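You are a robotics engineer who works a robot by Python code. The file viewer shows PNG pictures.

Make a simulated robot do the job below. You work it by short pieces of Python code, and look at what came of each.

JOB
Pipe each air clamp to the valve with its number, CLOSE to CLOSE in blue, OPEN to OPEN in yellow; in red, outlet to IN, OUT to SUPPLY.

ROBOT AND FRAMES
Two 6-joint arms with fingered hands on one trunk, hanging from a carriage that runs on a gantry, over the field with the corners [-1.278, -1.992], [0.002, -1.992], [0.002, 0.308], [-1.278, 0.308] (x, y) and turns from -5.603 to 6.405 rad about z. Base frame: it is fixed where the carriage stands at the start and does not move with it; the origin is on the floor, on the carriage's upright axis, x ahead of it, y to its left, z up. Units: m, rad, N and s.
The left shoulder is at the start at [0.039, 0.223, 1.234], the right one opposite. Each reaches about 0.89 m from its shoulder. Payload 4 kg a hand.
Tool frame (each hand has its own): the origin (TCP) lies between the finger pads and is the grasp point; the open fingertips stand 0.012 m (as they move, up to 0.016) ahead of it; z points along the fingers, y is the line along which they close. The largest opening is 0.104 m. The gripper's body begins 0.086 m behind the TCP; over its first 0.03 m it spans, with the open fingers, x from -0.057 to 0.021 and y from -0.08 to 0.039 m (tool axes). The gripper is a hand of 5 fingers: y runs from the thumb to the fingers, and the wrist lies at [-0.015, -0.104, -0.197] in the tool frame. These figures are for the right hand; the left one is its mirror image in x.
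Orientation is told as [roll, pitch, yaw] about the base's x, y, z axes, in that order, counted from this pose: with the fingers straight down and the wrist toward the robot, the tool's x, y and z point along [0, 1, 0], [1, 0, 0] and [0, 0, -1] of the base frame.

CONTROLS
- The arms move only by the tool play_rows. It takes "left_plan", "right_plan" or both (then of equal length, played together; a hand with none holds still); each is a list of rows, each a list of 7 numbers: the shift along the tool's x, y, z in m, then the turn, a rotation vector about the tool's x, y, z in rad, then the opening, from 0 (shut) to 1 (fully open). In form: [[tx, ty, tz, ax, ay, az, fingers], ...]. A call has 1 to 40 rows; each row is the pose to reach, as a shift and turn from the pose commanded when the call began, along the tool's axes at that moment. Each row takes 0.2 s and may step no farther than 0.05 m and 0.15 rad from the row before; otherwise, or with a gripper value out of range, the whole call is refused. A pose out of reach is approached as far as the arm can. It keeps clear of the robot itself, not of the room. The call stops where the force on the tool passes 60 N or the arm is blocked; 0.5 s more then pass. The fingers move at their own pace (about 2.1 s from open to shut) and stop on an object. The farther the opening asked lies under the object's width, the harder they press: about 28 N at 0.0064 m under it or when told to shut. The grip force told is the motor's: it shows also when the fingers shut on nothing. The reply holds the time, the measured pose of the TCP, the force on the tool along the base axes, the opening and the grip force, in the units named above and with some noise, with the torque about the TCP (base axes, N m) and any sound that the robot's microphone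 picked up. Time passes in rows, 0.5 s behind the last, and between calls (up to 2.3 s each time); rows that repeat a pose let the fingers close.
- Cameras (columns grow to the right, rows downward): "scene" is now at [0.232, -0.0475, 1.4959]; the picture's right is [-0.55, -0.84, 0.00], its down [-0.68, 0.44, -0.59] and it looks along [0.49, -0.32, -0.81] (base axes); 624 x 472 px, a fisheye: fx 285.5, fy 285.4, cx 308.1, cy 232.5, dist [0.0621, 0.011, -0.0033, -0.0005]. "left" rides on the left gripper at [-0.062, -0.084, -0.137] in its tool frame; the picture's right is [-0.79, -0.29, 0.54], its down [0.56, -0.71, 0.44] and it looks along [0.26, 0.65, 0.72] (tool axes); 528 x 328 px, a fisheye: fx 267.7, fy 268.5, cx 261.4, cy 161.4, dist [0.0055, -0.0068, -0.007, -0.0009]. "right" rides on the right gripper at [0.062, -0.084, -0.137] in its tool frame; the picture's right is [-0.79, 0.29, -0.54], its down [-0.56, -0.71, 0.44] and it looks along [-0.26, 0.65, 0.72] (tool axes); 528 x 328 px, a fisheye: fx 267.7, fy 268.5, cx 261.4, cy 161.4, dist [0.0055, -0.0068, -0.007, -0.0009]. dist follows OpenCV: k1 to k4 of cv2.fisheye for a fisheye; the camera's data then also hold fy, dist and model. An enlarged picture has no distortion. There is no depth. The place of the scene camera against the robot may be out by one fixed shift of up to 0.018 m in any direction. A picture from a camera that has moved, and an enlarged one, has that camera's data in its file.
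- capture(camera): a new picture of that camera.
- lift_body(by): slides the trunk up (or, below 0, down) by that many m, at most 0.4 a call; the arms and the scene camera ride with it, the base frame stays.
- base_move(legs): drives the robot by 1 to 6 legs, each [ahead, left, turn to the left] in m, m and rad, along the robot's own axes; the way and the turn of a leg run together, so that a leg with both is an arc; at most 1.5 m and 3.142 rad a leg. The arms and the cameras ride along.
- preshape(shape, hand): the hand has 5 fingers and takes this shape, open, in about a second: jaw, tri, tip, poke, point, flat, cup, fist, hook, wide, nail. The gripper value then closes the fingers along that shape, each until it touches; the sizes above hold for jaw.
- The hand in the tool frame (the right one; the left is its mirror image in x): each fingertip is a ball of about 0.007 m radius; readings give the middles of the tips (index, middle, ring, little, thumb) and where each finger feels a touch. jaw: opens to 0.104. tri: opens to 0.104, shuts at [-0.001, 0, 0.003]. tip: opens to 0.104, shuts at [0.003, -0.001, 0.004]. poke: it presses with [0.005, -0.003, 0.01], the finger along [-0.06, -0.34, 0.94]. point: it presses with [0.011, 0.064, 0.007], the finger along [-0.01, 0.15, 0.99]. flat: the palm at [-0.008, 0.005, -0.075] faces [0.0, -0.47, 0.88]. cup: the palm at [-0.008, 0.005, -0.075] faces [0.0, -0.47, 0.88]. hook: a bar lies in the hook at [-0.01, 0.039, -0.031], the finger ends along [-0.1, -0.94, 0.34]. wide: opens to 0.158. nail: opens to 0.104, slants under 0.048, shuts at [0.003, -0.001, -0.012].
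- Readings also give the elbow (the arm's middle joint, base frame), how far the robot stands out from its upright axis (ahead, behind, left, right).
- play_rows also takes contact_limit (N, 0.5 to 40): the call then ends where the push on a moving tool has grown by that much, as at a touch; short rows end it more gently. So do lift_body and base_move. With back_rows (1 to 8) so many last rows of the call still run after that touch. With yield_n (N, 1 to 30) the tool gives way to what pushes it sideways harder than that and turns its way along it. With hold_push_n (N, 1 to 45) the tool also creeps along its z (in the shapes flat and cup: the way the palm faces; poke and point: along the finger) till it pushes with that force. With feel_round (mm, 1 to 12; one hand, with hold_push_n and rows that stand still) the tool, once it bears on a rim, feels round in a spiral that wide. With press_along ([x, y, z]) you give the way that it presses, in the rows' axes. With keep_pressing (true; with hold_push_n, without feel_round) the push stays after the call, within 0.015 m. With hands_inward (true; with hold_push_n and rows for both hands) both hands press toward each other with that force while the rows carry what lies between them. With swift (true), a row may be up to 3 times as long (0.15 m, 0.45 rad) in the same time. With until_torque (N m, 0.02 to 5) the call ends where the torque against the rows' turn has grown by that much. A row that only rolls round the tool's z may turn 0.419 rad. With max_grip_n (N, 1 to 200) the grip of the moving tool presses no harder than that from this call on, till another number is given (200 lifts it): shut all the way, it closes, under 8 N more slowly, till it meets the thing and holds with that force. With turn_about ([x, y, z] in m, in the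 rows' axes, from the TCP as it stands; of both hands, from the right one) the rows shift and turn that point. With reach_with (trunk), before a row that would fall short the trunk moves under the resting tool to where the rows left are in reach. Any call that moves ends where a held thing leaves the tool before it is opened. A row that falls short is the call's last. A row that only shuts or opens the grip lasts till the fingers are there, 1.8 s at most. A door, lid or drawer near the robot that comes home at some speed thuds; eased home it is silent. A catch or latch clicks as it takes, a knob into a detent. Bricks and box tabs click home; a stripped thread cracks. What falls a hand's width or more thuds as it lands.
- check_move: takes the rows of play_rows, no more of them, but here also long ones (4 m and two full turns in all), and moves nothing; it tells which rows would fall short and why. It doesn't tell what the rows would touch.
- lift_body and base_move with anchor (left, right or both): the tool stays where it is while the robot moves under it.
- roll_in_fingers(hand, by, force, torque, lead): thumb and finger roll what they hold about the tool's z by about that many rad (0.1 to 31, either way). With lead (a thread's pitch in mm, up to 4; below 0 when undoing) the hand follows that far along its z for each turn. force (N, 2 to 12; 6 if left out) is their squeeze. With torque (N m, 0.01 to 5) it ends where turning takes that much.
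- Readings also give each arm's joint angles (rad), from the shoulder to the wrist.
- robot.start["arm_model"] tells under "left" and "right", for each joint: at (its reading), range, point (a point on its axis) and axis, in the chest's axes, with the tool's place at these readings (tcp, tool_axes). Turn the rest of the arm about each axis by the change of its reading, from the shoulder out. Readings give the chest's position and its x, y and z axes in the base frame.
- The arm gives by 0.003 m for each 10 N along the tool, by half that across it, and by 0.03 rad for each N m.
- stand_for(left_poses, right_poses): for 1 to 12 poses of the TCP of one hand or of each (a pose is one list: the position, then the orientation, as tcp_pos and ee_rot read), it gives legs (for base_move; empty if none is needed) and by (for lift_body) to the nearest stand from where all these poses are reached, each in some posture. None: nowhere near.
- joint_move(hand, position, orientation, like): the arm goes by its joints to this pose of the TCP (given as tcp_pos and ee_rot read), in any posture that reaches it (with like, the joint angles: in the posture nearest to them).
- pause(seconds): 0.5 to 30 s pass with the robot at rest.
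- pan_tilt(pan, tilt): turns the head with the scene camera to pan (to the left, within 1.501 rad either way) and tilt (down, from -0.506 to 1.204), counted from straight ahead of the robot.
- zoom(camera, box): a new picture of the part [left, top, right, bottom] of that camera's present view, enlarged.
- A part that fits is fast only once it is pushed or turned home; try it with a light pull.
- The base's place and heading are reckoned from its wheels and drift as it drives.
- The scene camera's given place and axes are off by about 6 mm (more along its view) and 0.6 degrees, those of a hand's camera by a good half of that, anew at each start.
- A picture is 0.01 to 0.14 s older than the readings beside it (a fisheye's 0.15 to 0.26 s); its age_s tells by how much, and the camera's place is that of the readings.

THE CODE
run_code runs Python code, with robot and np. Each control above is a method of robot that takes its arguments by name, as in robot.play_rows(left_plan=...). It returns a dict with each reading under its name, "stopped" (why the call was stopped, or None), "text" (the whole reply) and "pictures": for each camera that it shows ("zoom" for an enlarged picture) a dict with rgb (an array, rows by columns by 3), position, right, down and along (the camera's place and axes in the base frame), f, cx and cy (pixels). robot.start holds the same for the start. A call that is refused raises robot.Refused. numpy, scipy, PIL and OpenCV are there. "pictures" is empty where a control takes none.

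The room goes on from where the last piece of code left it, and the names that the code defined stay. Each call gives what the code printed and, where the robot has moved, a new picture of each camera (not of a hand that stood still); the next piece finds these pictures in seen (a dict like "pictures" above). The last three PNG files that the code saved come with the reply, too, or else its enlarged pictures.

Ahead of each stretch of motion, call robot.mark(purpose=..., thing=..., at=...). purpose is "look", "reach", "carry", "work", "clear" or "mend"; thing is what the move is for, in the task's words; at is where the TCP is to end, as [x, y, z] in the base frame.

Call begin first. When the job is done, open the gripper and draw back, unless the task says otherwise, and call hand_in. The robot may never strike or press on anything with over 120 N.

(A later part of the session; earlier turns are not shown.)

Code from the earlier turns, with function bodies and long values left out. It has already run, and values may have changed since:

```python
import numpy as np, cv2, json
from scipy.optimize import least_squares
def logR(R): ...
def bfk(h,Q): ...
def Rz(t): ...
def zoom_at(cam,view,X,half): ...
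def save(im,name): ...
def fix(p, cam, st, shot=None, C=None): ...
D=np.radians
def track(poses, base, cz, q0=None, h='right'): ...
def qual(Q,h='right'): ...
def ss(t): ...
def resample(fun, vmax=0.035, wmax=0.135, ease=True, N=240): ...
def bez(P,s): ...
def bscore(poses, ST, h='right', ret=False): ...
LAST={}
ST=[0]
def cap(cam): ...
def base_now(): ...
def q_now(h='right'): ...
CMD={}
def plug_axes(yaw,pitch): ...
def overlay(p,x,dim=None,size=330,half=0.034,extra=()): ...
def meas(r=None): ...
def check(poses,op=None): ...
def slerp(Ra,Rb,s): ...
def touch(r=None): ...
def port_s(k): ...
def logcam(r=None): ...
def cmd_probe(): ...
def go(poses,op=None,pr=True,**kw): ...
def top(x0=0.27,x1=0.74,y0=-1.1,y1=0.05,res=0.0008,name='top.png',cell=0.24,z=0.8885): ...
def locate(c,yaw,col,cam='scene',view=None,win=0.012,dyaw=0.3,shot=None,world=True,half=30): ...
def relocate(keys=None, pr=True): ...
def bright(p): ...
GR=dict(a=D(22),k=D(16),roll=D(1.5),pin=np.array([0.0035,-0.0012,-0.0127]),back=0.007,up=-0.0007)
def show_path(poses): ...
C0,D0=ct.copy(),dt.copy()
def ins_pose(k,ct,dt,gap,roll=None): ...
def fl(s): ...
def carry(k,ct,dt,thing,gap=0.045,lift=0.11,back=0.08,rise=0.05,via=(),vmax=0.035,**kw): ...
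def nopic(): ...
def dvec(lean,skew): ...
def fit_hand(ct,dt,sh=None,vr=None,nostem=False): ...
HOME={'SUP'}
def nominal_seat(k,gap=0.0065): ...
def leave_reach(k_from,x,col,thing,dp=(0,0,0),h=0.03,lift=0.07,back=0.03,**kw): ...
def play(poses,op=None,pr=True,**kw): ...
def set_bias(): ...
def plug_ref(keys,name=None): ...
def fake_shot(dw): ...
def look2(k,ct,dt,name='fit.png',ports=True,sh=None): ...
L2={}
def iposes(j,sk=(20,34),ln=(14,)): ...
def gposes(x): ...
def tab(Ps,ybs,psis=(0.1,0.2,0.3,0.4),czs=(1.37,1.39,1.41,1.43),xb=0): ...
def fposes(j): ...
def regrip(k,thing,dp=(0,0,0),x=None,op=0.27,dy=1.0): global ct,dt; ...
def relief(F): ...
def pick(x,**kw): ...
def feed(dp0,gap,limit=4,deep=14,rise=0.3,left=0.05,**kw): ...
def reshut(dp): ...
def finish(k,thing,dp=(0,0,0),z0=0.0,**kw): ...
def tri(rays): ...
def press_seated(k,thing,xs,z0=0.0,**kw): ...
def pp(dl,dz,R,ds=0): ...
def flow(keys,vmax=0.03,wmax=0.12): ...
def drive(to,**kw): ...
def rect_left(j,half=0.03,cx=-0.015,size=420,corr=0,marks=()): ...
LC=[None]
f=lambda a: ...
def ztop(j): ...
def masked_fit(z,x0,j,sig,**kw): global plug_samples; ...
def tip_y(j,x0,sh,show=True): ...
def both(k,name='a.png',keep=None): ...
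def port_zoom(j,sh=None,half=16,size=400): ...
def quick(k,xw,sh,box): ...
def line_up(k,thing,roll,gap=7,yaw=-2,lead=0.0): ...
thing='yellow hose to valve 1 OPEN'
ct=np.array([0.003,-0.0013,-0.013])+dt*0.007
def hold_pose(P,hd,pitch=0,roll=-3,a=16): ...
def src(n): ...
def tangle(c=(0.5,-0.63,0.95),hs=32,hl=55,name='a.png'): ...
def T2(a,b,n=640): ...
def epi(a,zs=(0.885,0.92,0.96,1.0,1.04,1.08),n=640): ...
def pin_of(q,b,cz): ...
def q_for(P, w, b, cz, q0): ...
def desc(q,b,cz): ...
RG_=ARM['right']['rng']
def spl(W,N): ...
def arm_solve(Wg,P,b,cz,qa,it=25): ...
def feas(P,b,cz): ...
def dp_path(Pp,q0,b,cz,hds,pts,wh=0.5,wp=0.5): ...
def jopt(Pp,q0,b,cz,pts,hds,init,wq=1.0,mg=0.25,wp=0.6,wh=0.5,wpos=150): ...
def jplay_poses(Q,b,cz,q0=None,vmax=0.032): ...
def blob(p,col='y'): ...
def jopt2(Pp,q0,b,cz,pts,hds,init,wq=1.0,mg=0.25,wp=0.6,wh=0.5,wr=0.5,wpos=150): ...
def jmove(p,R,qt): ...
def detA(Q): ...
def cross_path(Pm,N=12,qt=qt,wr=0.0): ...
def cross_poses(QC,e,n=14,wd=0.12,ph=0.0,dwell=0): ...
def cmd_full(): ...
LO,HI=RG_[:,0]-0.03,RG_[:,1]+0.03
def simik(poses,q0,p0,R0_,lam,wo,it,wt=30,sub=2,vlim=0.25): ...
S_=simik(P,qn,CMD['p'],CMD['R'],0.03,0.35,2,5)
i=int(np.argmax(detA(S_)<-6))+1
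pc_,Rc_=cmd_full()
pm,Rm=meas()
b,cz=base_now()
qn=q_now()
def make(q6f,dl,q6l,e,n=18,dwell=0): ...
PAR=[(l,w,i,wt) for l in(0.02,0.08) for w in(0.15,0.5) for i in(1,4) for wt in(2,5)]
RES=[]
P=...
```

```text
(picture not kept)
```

```python
QC,P=make(2.93,-9.5,2.96,0.0005);T=simik(P,qn,CMD['p'],CMD['R'],0.01,0.35,6,100);S_=simik(P,qn,CMD['p'],CMD['R'],0.04,0.3,2,3)
for (p,R),q,q2 in zip(P,T,S_):print(np.round(p+R@GR['pin'],3),np.round(q,2),'%.1f'%detA(q)[0],'|',np.round(q2,2),'%.1f'%detA(q2)[0])
i=9;Pa=P[:i]+P[i-1:i]*2;t=check(Pa,0.0).split('\n')[0][:300];print(t)
print(''.join('1' if detA(simik(Pa,qn,CMD['p'],CMD['R'],*a)[-1])[0]<0 else '.' for a in PAR))
if t.startswith('every'):
    r=play(Pa,0.0);b,cz=base_now();print(desc(q_now(),b,cz),detA(q_now()))
```

```text
[ 0.59  -0.389  1.029] [-0.66  1.69  1.92  0.96 -0.77  3.01] 5.5 | [-0.66  1.69  1.92  0.96 -0.77  3.01] 5.5
[ 0.593 -0.387  1.029] [-0.64  1.65  1.92  0.92 -0.76  2.98] 4.5 | [-0.65  1.66  1.92  0.91 -0.75  2.99] 4.7
[ 0.595 -0.385  1.03 ] [-0.61  1.59  1.92  0.86 -0.76  2.96] 3.4 | [-0.64  1.62  1.92  0.85 -0.73  2.99] 3.9
[ 0.598 -0.382  1.031] [-0.58  1.53  1.92  0.8  -0.76  2.96] 2.1 | [-0.63  1.57  1.92  0.79 -0.71  3.01] 2.9
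[ 0.6   -0.38   1.031] [-0.58  1.48  1.93  0.72 -0.74  3.01] 1.2 | [-0.6   1.5   1.92  0.72 -0.72  3.03] 1.6
[ 0.603 -0.376  1.03 ] [-0.48  1.33  1.93  0.66 -0.81  2.98] -1.9 | [-0.52  1.38  1.94  0.66 -0.77  3.03] -0.8
[ 0.607 -0.372  1.027] [-0.39  1.19  1.94  0.59 -0.9   2.97] -5.2 | [-0.43  1.25  1.95  0.6  -0.86  3.03] -3.5
[ 0.61  -0.368  1.023] [-0.31  1.06  1.93  0.51 -0.99  2.97] -8.3 | [-0.34  1.13  1.96  0.53 -0.97  3.03] -6.3
[ 0.611 -0.365  1.022] [-0.25  0.96  1.94  0.42 -1.08  2.97] -10.6 | [-0.28  1.04  1.97  0.46 -1.07  3.03] -8.2
[ 0.611 -0.361  1.018] [-0.2   0.87  1.93  0.34 -1.17  2.93] -13.0 | [-0.23  1.01  2.01  0.42 -1.19  3.03] -8.4
[ 0.612 -0.357  1.014] [-0.13  0.77  1.92  0.26 -1.26  2.84] -15.6 | [-0.16  0.99  2.05  0.41 -1.34  2.99] -8.2
[ 0.612 -0.353  1.009] [-0.07  0.68  1.89  0.17 -1.36  2.74] -18.3 | [-0.05  0.95  2.09  0.41 -1.53  2.89] -8.4
[ 0.612 -0.349  1.004] [-0.01  0.61  1.86  0.09 -1.46  2.62] -21.0 | [ 0.1   0.86  2.09  0.35 -1.74  2.72] -9.7
[ 0.612 -0.346  1.   ] [ 0.06  0.54  1.82  0.   -1.54  2.5 ] -23.8 | [ 0.21  0.72  2.04  0.22 -1.89  2.52] -12.5
[ 0.612 -0.342  0.995] [ 0.12  0.48  1.77 -0.07 -1.62  2.39] -26.4 | [ 0.29  0.61  1.97  0.08 -1.97  2.34] -15.9
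[ 0.611 -0.34   0.991] [ 0.17  0.43  1.71 -0.14 -1.68  2.28] -29.0 | [ 0.34  0.53  1.9  -0.04 -2.    2.2 ] -19.4
[ 0.611 -0.337  0.987] [ 0.22  0.4   1.66 -0.19 -1.73  2.19] -31.2 | [ 0.37  0.48  1.83 -0.13 -2.02  2.09] -22.5
[ 0.61  -0.335  0.985] [ 0.26  0.37  1.61 -0.24 -1.77  2.12] -33.0 | [ 0.39  0.44  1.77 -0.2  -2.03  2.01] -25.0
every row is in reach
1111111111111111
t 1022.4 stop None | tcp [ 0.6181 -0.3585  1.0132] F [0.7, 0.0, -0.2] w 0.0066 g 13.0 q [-0.25  0.95  1.92  0.42 -1.07  2.95] cz 1.3703
    left_mean force: [-0.27, 0.31, -0.17]
    right_mean force: [0.08, -0.27, -0.27]
    right_touch: [[0.0059, 0.0069, -0.0122], -, -, -, [-0.0005, -0.0069, -0.013]]
[-0.25  0.95  1.92  0.42 -1.07  2.95] P[ 0.611 -0.365  1.021] hd -9 pitch 37 marg 0.05 toolz [ 0.8   0.39 -0.45] [-11.0185]
at 1022 s; pictures: scene, right
```

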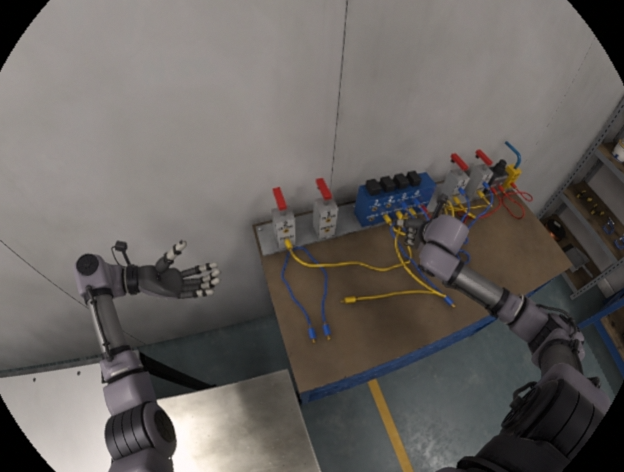

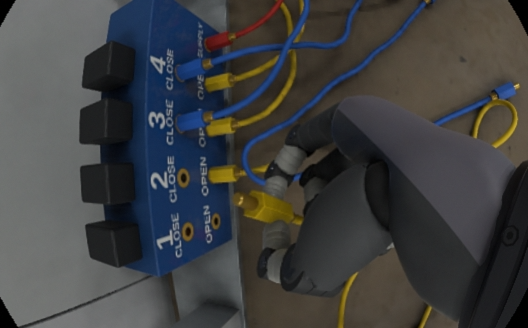

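```python
top(0.28,0.74,-0.62,-0.02,res=0.0007)
c_,d_,x_,z_,pose_,sc=fit_hand(ct,dvec(-5,24));print(c_,d_,'lean %.1f skew %.1f'%(np.degrees(np.arcsin(d_[2])),np.degrees(np.arctan2(-d_[1],d_[0]))),sc);save(overlay(bright(z_),x_,size=400,half=0.03),'fit.png')
for j in('v1O','c1O'):
    print(j);tab(iposes(j)+[fposes(j)],[0.03],psis=(0.272,),czs=(1.37,1.38,1.39,1.40))
```

```text
[ 0.0073 -0.002  -0.0144] [ 0.8687 -0.387  -0.3092] lean -18.0 skew 24.0 [(0.73, 0.78, 61.8), (0.6, 0.65, 58.5), (0.6, 0.65, 58.4)]
v1O
0.27  4 |  5 |  5 |  6
c1O
0.27  3 |  3 |  4 |  5
at 1023 s; pictures: top.png, fit.png
```

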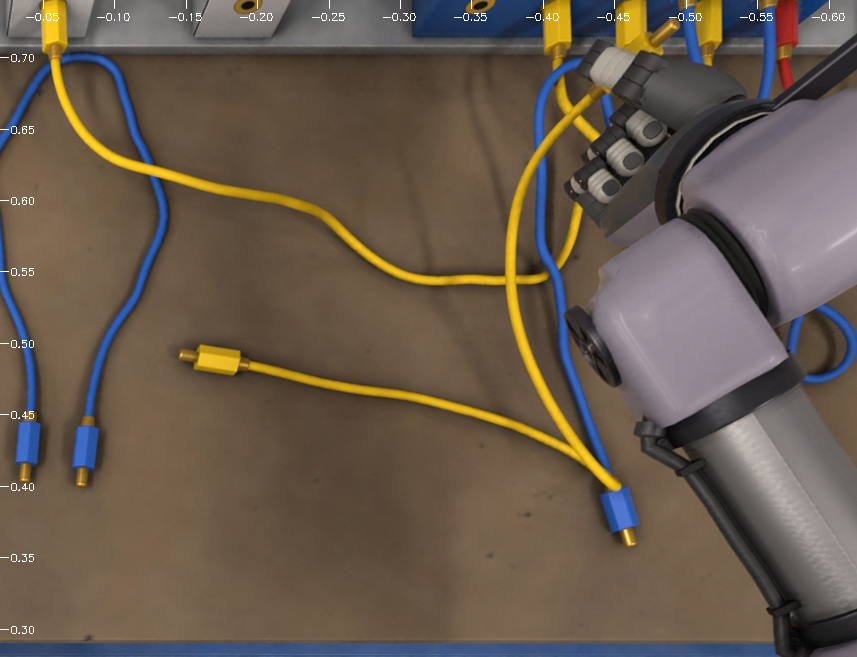

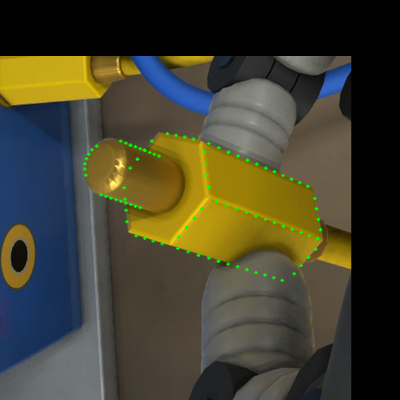

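```python
ct,dt=c_,d_;b,cz=base_now();qn=q_now()
p1,R1=hold_pose((0.622,-0.312,0.8898),8,0,roll=1.5,a=18);p0=CMD['p'].copy();Ra=CMD['R'].copy()
def f(s):
    R=slerp(Ra,R1,min(1,ss(s/0.72)) if s<0.72 else 1);return bez([p0+Ra@GR['pin'],np.array([0.612,-0.325,1.0]),np.array([0.618,-0.312,0.95]),p1+R1@GR['pin']],s)-R@GR['pin'],R
P=resample(f,0.014,0.11,N=60);T=track(P,b,cz,qn);print(len(P),qual(T),np.round(detA(T),0));show_path(P)
robot.mark(purpose='mend',thing='yellow hose to valve 1 OPEN: level the plug on the bench',at=p1.tolist())
r=go(P+P[-1:]*2,0.0)
c_,d_,x_,z_,pose_,sc=fit_hand(C0,dvec(12,24));print(c_,d_,'lean %.1f skew %.1f'%(np.degrees(np.arcsin(d_[2])),np.degrees(np.arctan2(-d_[1],d_[0]))),sc,x_);save(overlay(bright(z_),x_,size=400,half=0.03),'fit.png')
top(0.28,0.74,-0.62,-0.02,res=0.0007)
```

```text
15 (np.float64(0.07), 0.16) [-12. -14. -18. -21. -24. -28. -31. -35. -38. -41. -42. -42. -43. -43. -43.]
[[0.619, -0.354, 1.011], [0.619, -0.346, 1.004], [0.619, -0.339, 0.995], [0.619, -0.334, 0.988], [0.618, -0.33, 0.98], [0.618, -0.327, 0.973], [0.618, -0.324, 0.965], [0.618, -0.321, 0.956], [0.618, -0.319, 0.944], [0.618, -0.316, 0.931], [0.619, -0.314, 0.918], [0.62, -0.313, 0.905], [0.621, -0.312, 0.892], [0.622, -0.312, 0.882], [0.622, -0.312, 0.877]]
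t 1026.0 stop None | tcp [ 0.6222 -0.3121  0.8752] F [0.6, 0.2, -0.2] w 0.0056 g 12.4 q [ 0.36  0.23  1.19 -0.39 -1.57  2.13] cz 1.3703
    left_mean force: [0.05, -0.15, -0.27]
    right_mean force: [0.47, 0.13, 0.16]
    right_touch: [[0.0062, 0.0076, -0.012], -, -, -, [-0.0005, -0.0059, -0.0129]]
[ 0.0093 -0.0027 -0.0128] [ 0.8951 -0.4091  0.1772] lean 10.2 skew 24.6 [(0.76, 0.74, 7.8), (0.76, 0.75, 7.8), (0.76, 0.78, 9.5)] [ 0.6282 -0.3118  0.8922  0.1544  0.1367  0.4806]
at 1028 s; pictures: scene, right, fit.png, top.png
```

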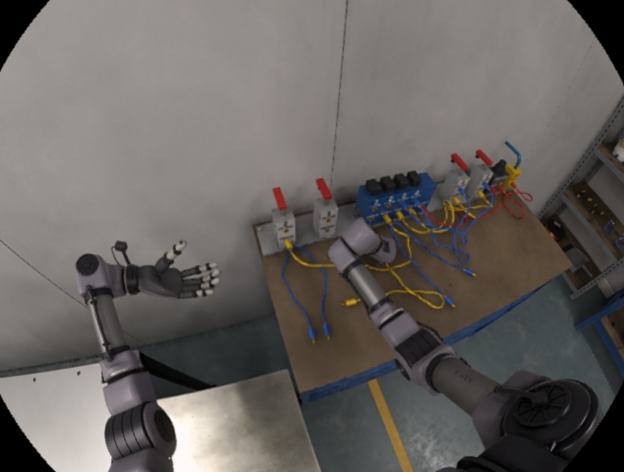

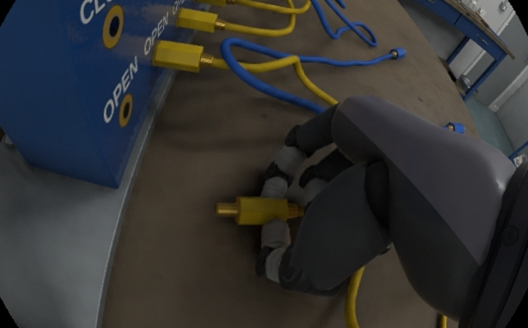

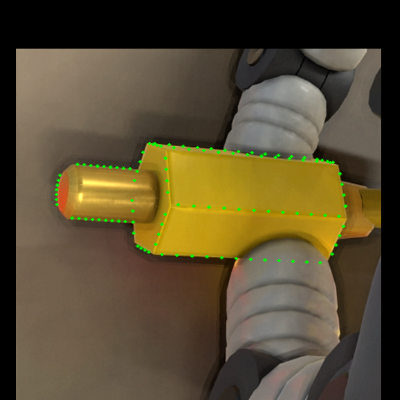

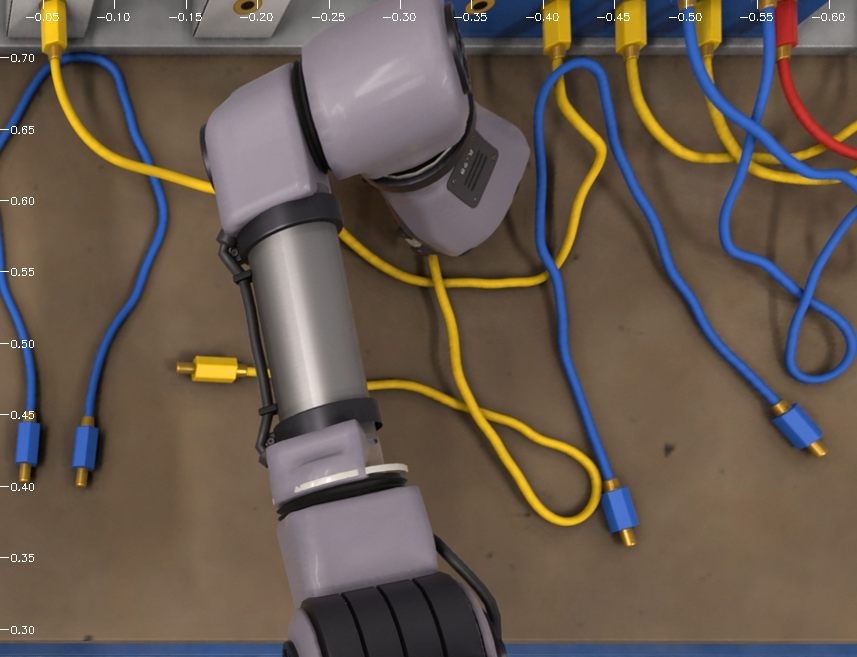

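```python
ct,dt=c_,d_;k='v1O';LC[0]=None;print(thing)
p1,R1=ins_pose(k,ct,dt,0.030);p0=CMD['p'].copy();Ra=CMD['R'].copy()
P=resample(lambda s:(bez([p0,p0+[0,0,0.03],p1+[-0.012,0.004,0],p1],s),slerp(Ra,R1,ss(s))),0.016,0.1,N=30);print(len(P),qual(track(P,b,cz,q_now())))
robot.mark(purpose='carry',thing=thing,at=ins_pose(k,ct,dt,-0.007)[0].tolist())
r=go(P,0.0);logcam()
ct,dt=look2(k,ct,dt);set_bias()
```

```text
yellow hose to valve 1 OPEN
6 (np.float64(0.27), 0.08)
t 1030.0 stop None | tcp [ 0.647  -0.3326  0.9098] F [0.0, 0.3, -0.4] w 0.0053 g 12.3 q [ 0.56  0.33  1.03 -0.14 -1.72  2.11] cz 1.3703
    right_touch: [[0.0065, 0.0073, -0.0124], -, -, -, [0.0002, -0.0061, -0.0125]]
pnp [] shift mm [0. 0. 0.] rms None
held [ 10.4  -3.6 -11.4] lean 13.2 skew 25.3 low by -0.6 | tip rel port [-28.5   0.4  -2.7] reading [-29.3   1.   -2.5] yaw,pitch [ 1.2 -0.7] | scores right 0.61 left 0.72 ring 0.15 [-5.  6.] dl 1.8 dx -1.5
   aim minus true, mm [0.3 0.9 0.6]
at 1030 s; pictures: scene, right, fit.png
```

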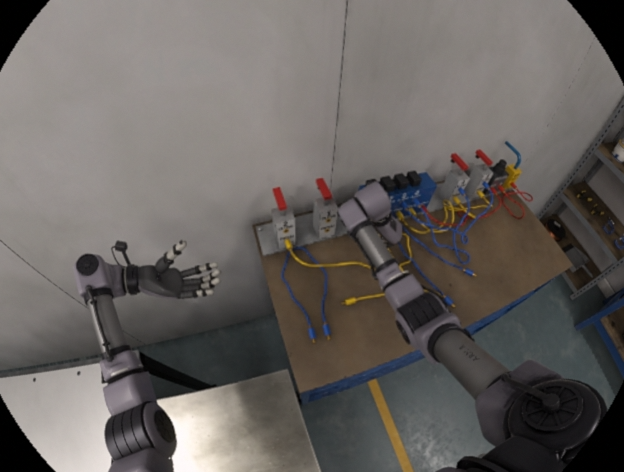

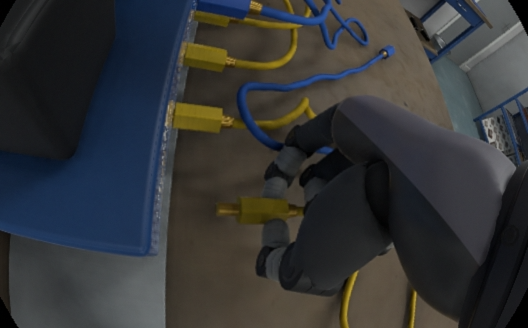

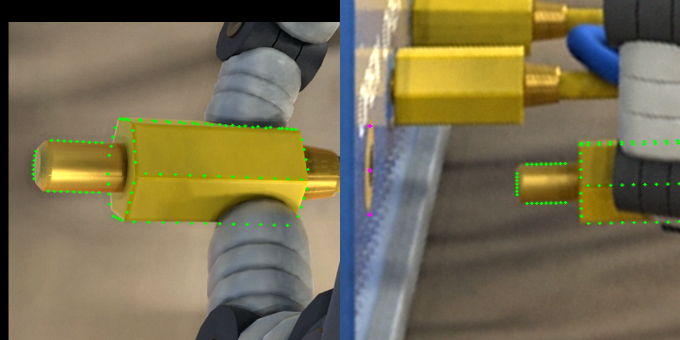

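```python
E=plug_ref(['v2O','v3O']);print(L2['corr'])
save(np.hstack([rect_left(k,half=0.02,cx=-0.012,size=500,corr=0),rect_left(k,half=0.02,cx=-0.012,size=500,corr=L2['corr'])]),'a.png')
```

```text
v2O score 0.56 [ 0.9 -2.2 -0. ] yaw 1.4
v3O score 0.54 [ 1.1 -1.  -0. ] yaw 0.6
[ 0.0025 -0.0002 -0.0011]
at 1030 s; pictures: ref.png, a.png
```

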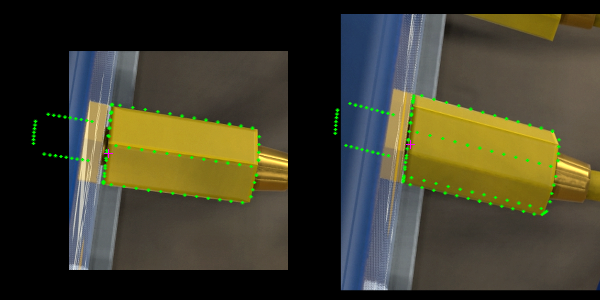

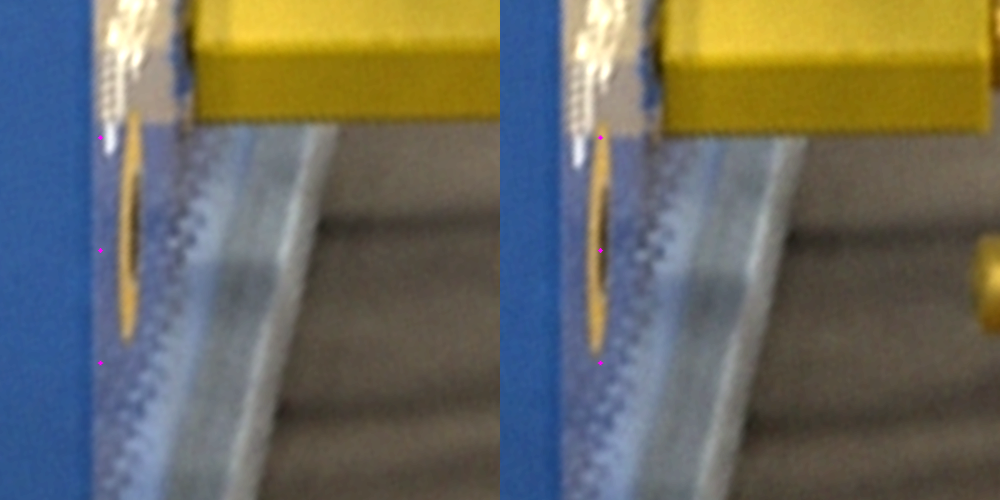

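```python
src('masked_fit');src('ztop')
sh,view=relocate()
def ref_rays(keys,sh=None,name='ref.png'):
    st=ST[0];v=fix(cap('right'),'right',st,sh);out=[];ims=[]
    for j in keys:
        X,yw=port_s(j);z=zoom_at('right',v,X+[-0.015,0,0],30)
        if z is None:continue
        z=fix(z,'right',st,sh);c=[]
        for ro in (0,0.35,0.7):
          for dy in(-0.002,0.001):
            c.append(masked_fit(z,np.r_[X-[0.0145,-dy,0],yw,0,ro],j,np.r_[.004,.004,.00003,.01,.001,.5],Ws=(0.003,0.002,0.001,0.0005)))
        x,s=max(c,key=lambda a:a[1]);e=(x[:3]+0.0145*plug_axes(x[3],x[4])[0]-X)*1000;d=X-z['position'];print(j,'score %.2f'%s,np.round(e,1),'slope %.2f'%(d[1]/d[2]));out.append((e,d[1]/d[2],s));ims.append(overlay(bright(z),x,size=300,half=0.03,extra=[X]))
    save(np.hstack(ims),name);d=port_s(k)[0]-v['position'];print('own slope %.2f'%(d[1]/d[2]));return out
E=ref_rays(['v2O','v3O','v3C','v4O'])
```

```text
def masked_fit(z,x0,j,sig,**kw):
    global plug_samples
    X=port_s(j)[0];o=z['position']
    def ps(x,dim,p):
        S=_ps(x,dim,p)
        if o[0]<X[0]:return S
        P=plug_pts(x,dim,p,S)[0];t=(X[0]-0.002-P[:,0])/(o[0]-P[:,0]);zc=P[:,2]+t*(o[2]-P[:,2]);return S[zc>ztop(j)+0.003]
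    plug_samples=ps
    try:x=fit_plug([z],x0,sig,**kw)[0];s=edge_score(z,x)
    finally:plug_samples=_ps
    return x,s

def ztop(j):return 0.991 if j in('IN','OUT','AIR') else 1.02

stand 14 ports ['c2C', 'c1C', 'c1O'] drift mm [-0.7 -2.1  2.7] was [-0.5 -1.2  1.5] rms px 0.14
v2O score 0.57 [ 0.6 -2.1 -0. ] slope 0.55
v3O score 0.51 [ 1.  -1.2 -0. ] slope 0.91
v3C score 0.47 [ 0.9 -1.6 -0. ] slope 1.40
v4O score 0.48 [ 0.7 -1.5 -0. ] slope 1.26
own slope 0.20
at 1030 s; pictures: ref.png
```

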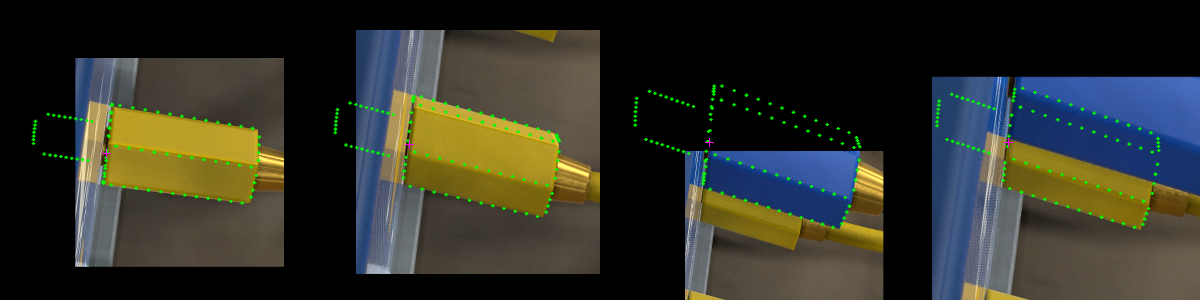

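```python
sh=fake_shot((-0.7,1.9,0));LC[0]=np.array([0.0022,-0.0002,-0.0021])
ct,dt=look2(k,ct,dt,ports=False,sh=sh);set_bias()
save(rect_left(k,half=0.02,cx=-0.012,size=500,corr=LC[0]),'a.png')
```

```text
held [ 10.3  -3.5 -11.3] lean 13.8 skew 25.1 low by -0.5 | tip rel port [-29.4   2.4  -3.1] reading [-29.6   1.1  -3. ] yaw,pitch [ 1.  -1.2] | scores right 0.63 left 0.72 ring 0.15 [-5.  7.] dl 1.1 dx -1.0
   aim minus true, mm [ 1.  -1.   0.6]
at 1030 s; pictures: scene, fit.png, a.png
```

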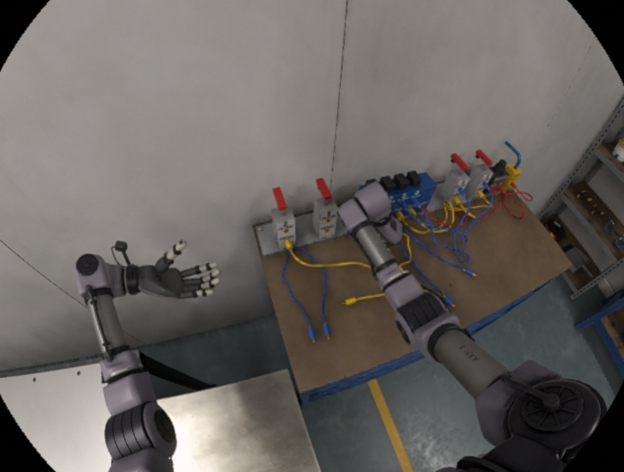

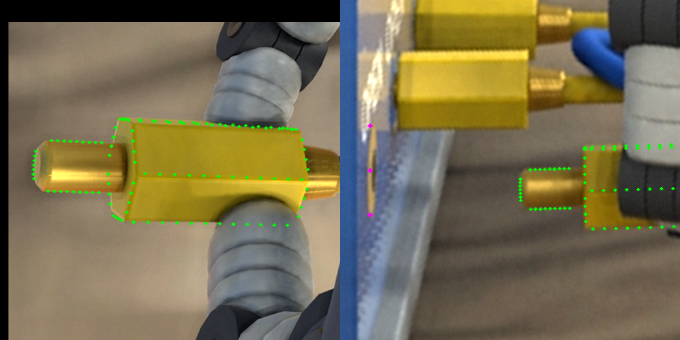

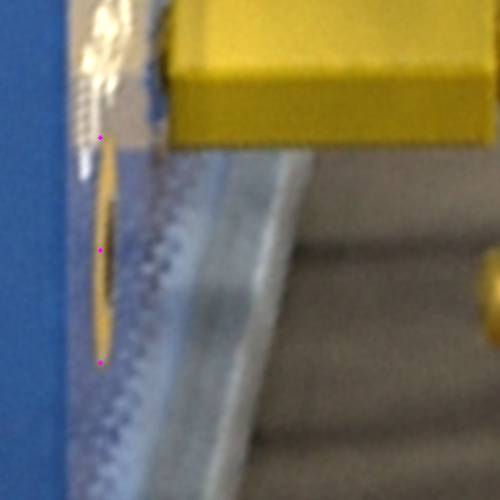

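```python
e,info=line_up(k,thing,L2['x'][5],yaw=-3);print(LAST['right_ft_force'])
```

```text
t 1031.1 grip 12.5 quick: tip [-8.  -0.7 -0.8] yaw,pitch [-4.1  2. ] scores [ 0.72  0.73  0.   -0.8 ]
[-0.3, 0.0, -0.9]
at 1031 s; pictures: scene, right, fit.png
```

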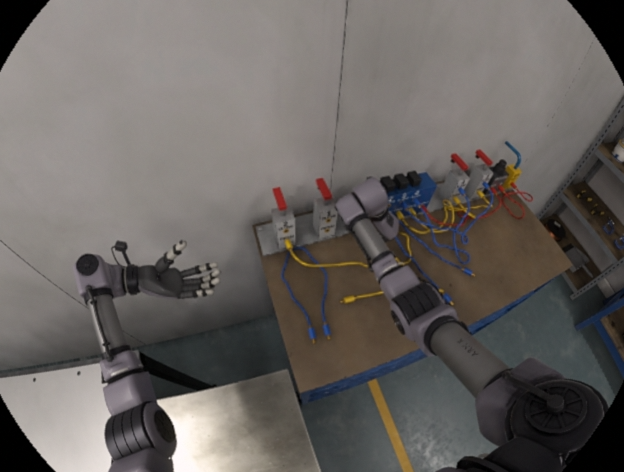

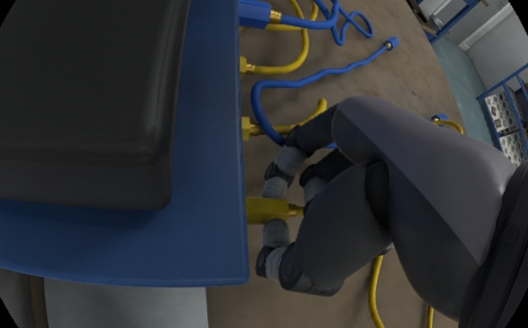

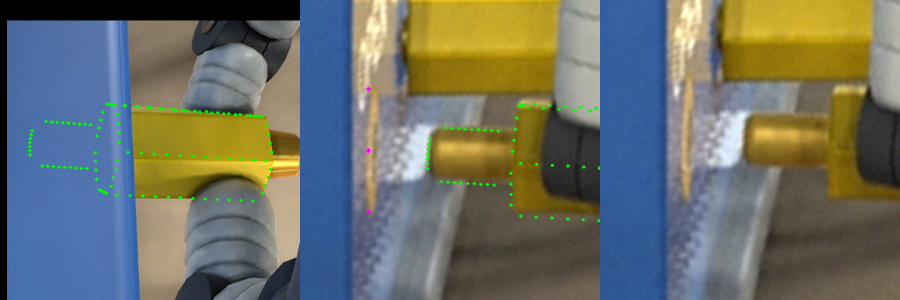

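```python
r=feed((0,0.4,0.7),8.0,limit=8,deep=11.5);both(k)
```

```text
feed t 1033.5  of 10 F [-6.3, -3.6, -1.7] grip 27.9 tip [10.  -3.   1.3] []
at 1034 s; pictures: scene, right, a.png
```

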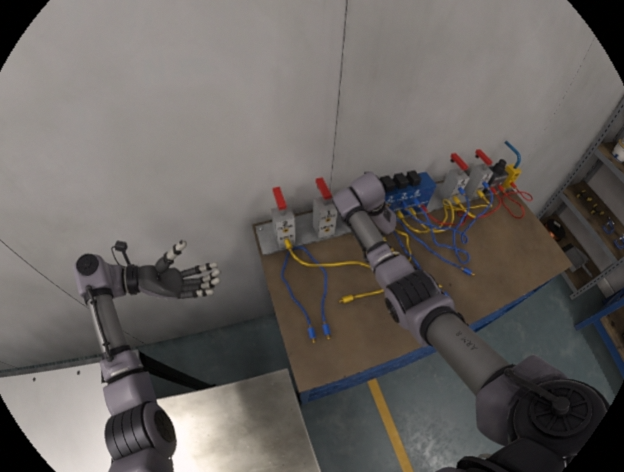

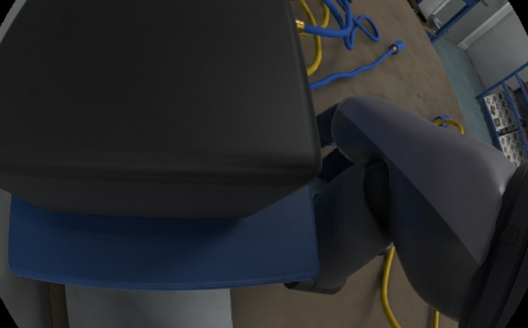

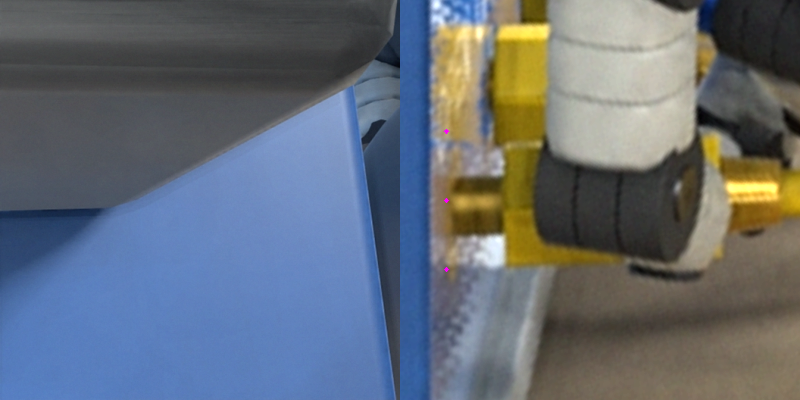

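```python
r=regrip(k,thing,(-3,-1.8,-0.8),x=nominal_seat(k,0.0072)+[0,0,-0.001,0,0,0],op=0.26);both(k);touch()
```

```text
t 1035.8  F [1.1, 0.0, -0.9] None tip [ 5.9 -1.3 -1.9] []
   tips [[0.0074, 0.0164, -0.013], [-0.0102, -0.0044, -0.0486], [0.0006, -0.0183, -0.0142]] touch None
at 1036 s; pictures: scene, right, a.png
```

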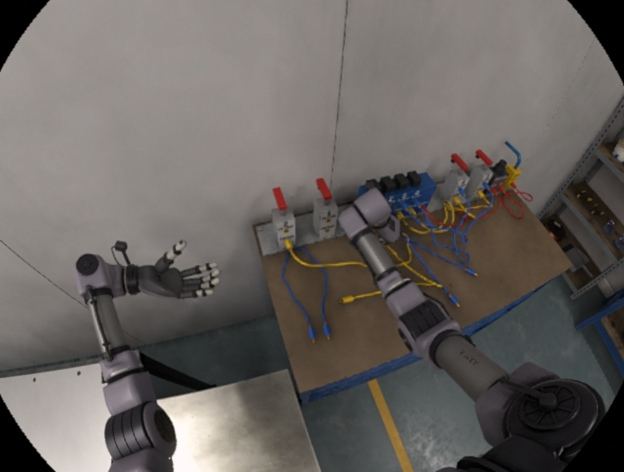

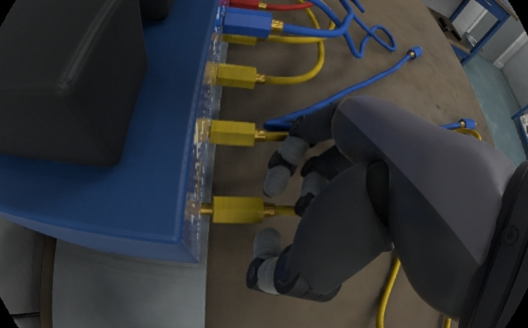

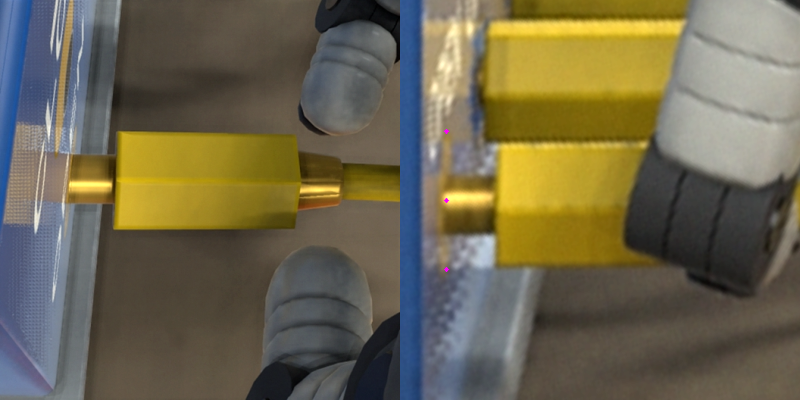

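```python
F=finish(k,thing,dp=(-2,-0.5,-0.5),y0=1.2,zs=0.2,dist=17.5);print(k in HOME)
```

```text
shut t 1038.8 F [-2.4, -0.6, -0.1] w 0.0028 grip 20.8
   tips [[0.0065, 0.0049, -0.0125], [-0.0096, -0.002, -0.0583], [-0.0001, -0.011, -0.0146]] touch [[0.0075, 0.001, -0.0123], None, None, None, [0.0037, -0.0061, -0.0134]]
level 0.7000000000000001
push t 1041.0  from [ 3.8 -0.5 -1.5] F [-17.04  -2.42  -3.1 ] grip 28.1 tip [12.7 -2.  -1.2] ['heard: snap']
glide [-13.6  -2.3  -4.5] t 1042.3 F [ 2.18 -1.7  -1.19] grip 27.8 tip [10.7 -1.2 -1. ]  
True
at 1042 s; pictures: scene, right, a.png
```

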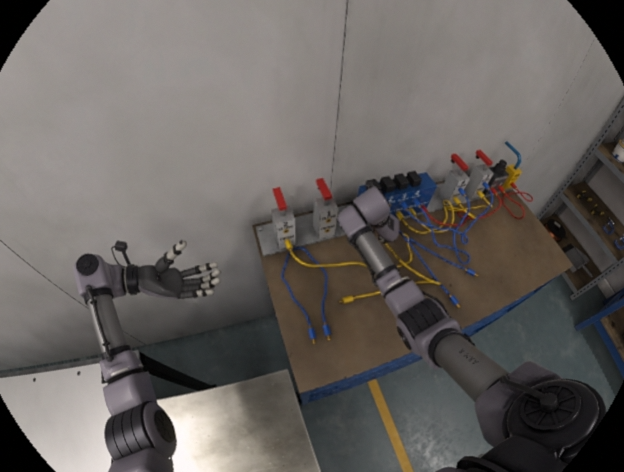

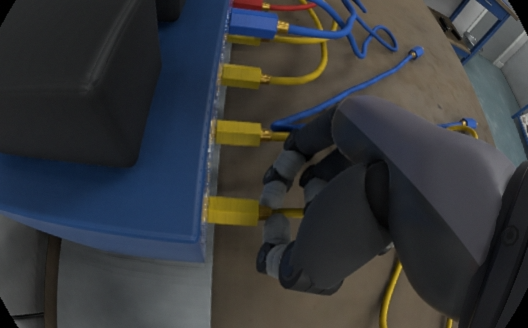

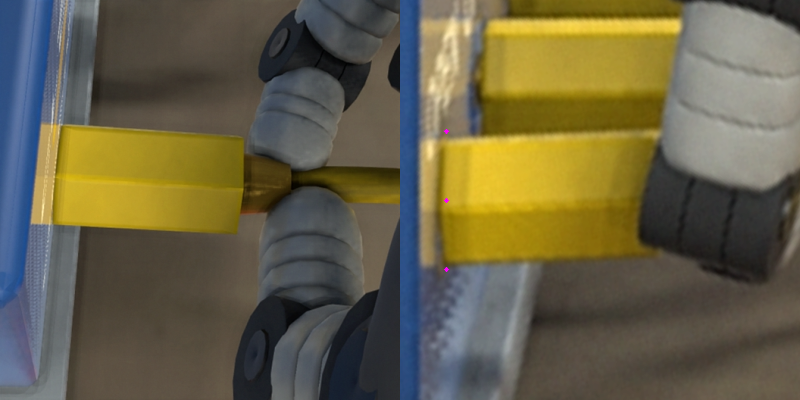

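```python
top(0.28,0.74,-0.62,-0.02,res=0.0007)
x,z=locate((0.483,-0.17),D(88),'y');x[3]%=2*np.pi;save(overlay(bright(z),x,size=360,half=0.04),'fit.png')
b,cz=base_now();print(bscore(gposes(x),[(*b,cz)]));print(np.round(x,4))
```

```text
plug scene [ 0.4916 -0.1665  0.8883] yaw 87.9 pitch -0.1 inl 0.91 score 1.32
[0.4442]
[ 0.4916 -0.1665  0.8883  1.5342 -0.0015 -0.0352]
at 1042 s; pictures: top.png, fit.png
```

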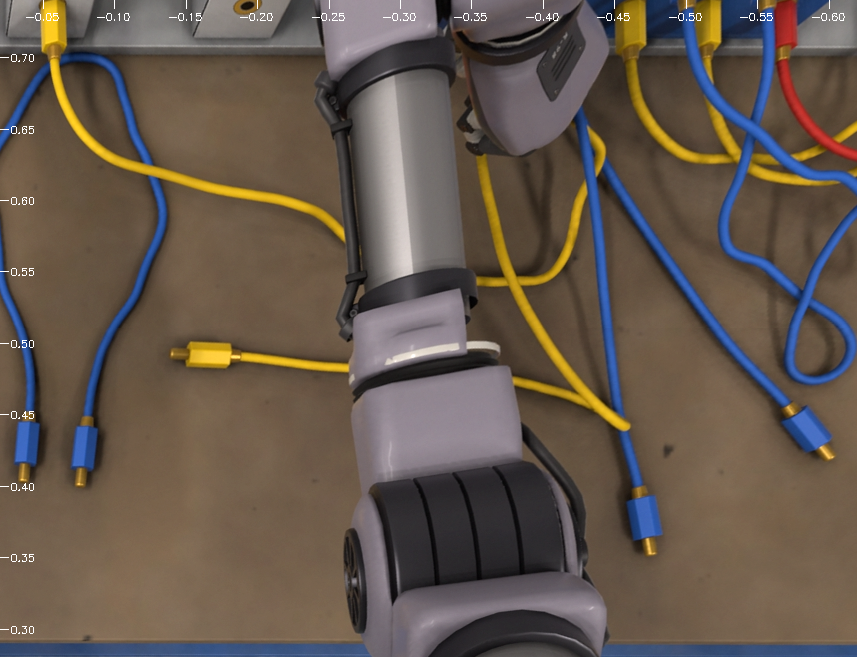

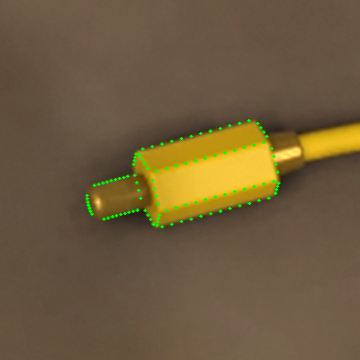

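```python
thing='yellow hose to clamp 1 OPEN';x1=leave_reach('v1O',x,'y',thing,dp=relief(F)*[0.5,1,1])
```

```text
rows 15 qual (np.float64(0.36), 0.18)
[[0.672, -0.335, 0.922], [0.664, -0.334, 0.942], [0.652, -0.33, 0.956], [0.639, -0.324, 0.965], [0.625, -0.316, 0.971], [0.611, -0.306, 0.976], [0.596, -0.294, 0.979], [0.581, -0.281, 0.981], [0.565, -0.265, 0.981], [0.548, -0.247, 0.979], [0.53, -0.226, 0.973], [0.511, -0.202, 0.961], [0.497, -0.182, 0.938], [0.492, -0.174, 0.915], [0.491, -0.174, 0.902]]
t 1046.2  F [-0.4, -0.8, -0.1] []
   camera pose - aim mm [1.5 0.2 1.9] [3.1 2.2 2.4]
plug right [ 0.4913 -0.1653  0.8883] yaw 87.6 pitch -0.3 inl 0.74 score 1.25
   vs scene mm [-0.2  1.2 -0.1] deg -0.3
at 1046 s; pictures: scene, right, fit.png
```

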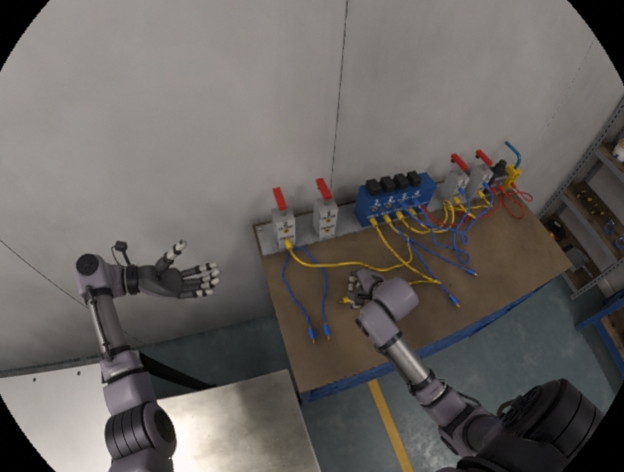

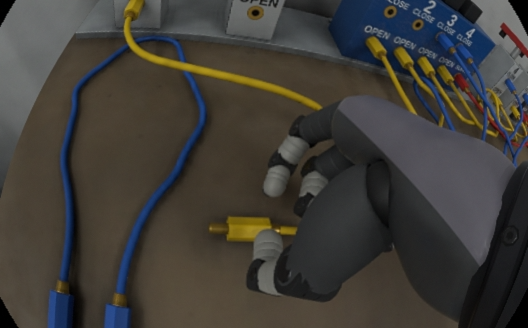

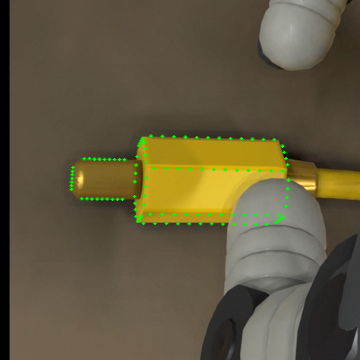

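```python
r=pick(x1)
```

```text
t 1048.0  tcp [0.4916, -0.1756, 0.8736] aim [ 0.4911 -0.1724  0.872 ] mean F [-0.62, -0.03, 6.22] T [-0.06, -0.1, 0.01]
   tips [[0.007, 0.0165, -0.0136], [-0.0097, -0.0048, -0.0469], [0.0, -0.0191, -0.013]] touch [[0.003, 0.0194, -0.0066], None, None, None, [-0.004, -0.0128, -0.0061]]
landed True
t 1049.5  tcp [0.4925, -0.1732, 0.8729] F [-0.4, 0.9, 6.3] [1.09, 0.24, 6.05] w 0.0128 grip 27.9 []
   tips [[0.0075, 0.0109, -0.0151], [-0.0107, -0.0042, -0.0536], [-0.0016, -0.012, -0.0148]] touch [[0.0053, 0.0074, -0.0133], None, None, None, [-0.0003, -0.0071, -0.0132]]
at 1050 s; pictures: scene, right, r.png
```

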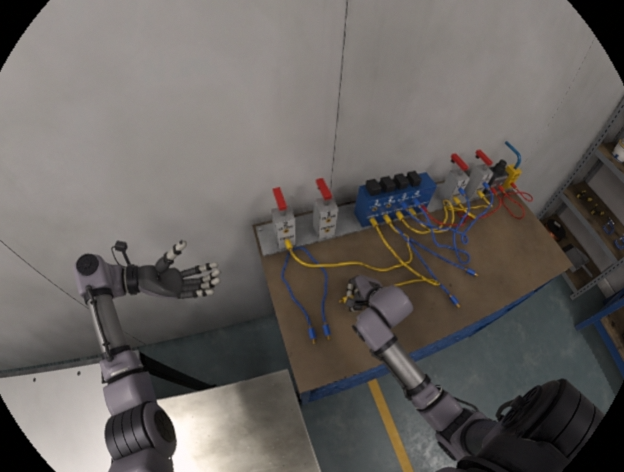

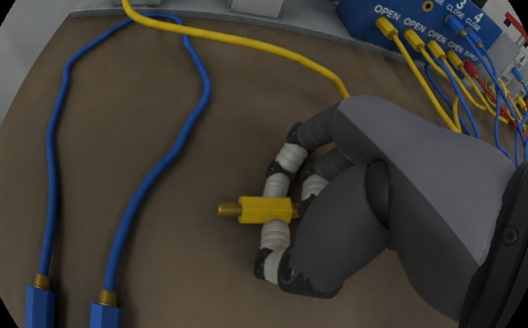

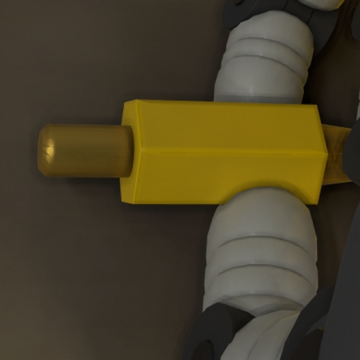

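```python
k='c1O';LC[0]=None;dt=dvec(15,24);ct=np.array([0.0035,-0.0013,-0.0127])+dt*0.007
r=carry(k,ct,dt,thing,gap=0.032,lift=0.085,back=0.06,rise=0.04,vmax=0.03,max_grip_n=200)
ct,dt=look2(k,ct,dt);set_bias()
```

```text
carry rows [(15, (np.float64(0.24), 0.19)), (15, (np.float64(0.17), 0.19))]
t 1053.5  F [-0.2, -1.1, -0.5] w 0.0077 grip 12.4 []
pnp ['c1C', 'c1O'] shift mm [-0.7  0.6  1. ] rms 0.68
held [  8.1  -4.4 -10.9] lean 20.2 skew 29.3 low by -0.5 | tip rel port [-34.8   3.   -1.5] reading [-34.    2.7  -2.8] yaw,pitch [ 5.8 -2.5] | scores right 0.72 left 0.67 ring 0.15 [1. 6.] dl 0.0 dx 0.0
   aim minus true, mm [ 0.7 -1.1 -1.5]
at 1057 s; pictures: scene, right, fit.png
```

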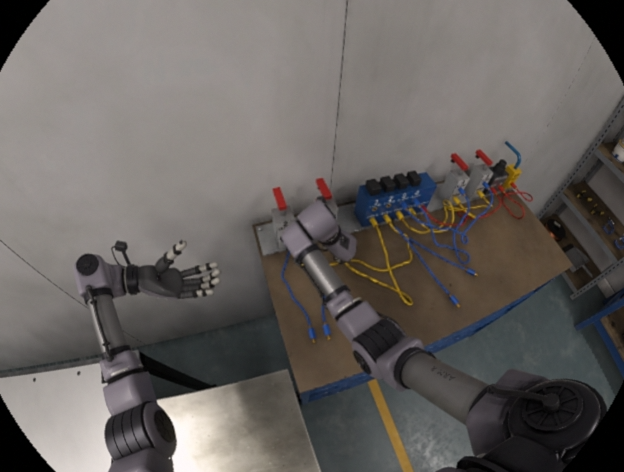

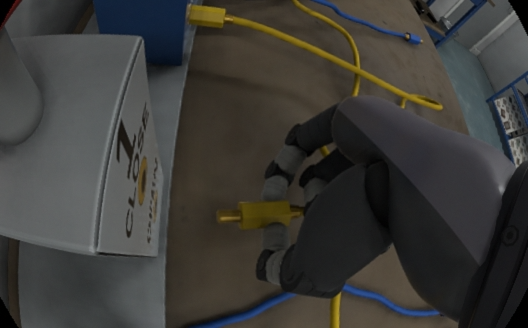

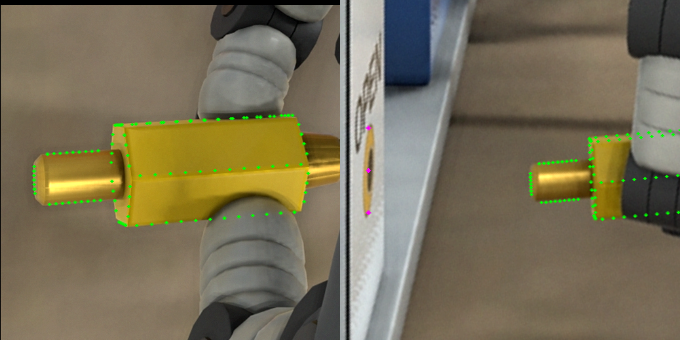

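```python
e,info=line_up(k,thing,L2['x'][5],yaw=-3);print(LAST['right_ft_force'],np.round(q_now(),2))
```

```text
t 1060.8 grip 12.8 quick: tip [-6.5 -0.4 -0.4] yaw,pitch [-4.2  2. ] scores [ 0.71  0.67  0.   -0.4 ]
[-0.5, 0.2, 0.6] [ 0.64  0.05  0.97 -0.35 -1.69  2.45]
at 1062 s; pictures: scene, right, fit.png
```

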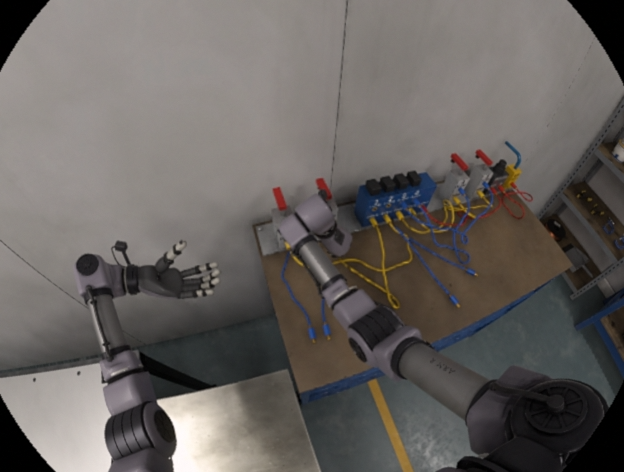

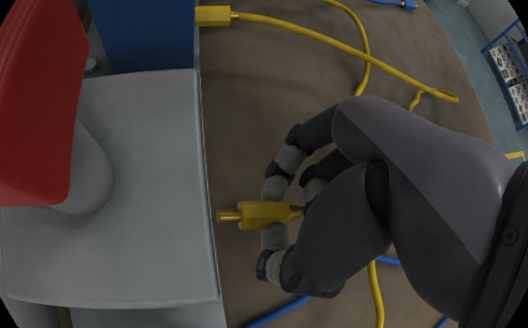

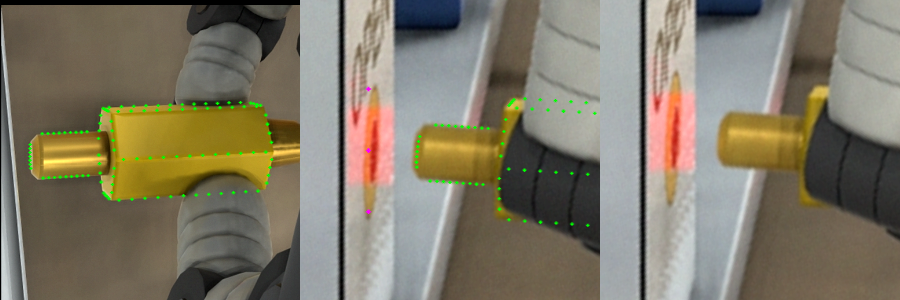

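```python
print(CMD['p']+CMD['R']@np.array([0.062,-0.084,-0.137]))
r=feed((0,-0.1,0.1),6.5,limit=8,deep=11.0);both(k)
```

```text
[ 0.7102 -0.1623  1.0784]
feed t 1067.2  of 9 F [-3.1, -2.0, -1.5] grip 27.7 tip [ 9.5 -2.8 -1. ] []
at 1067 s; pictures: scene, right, a.png
```

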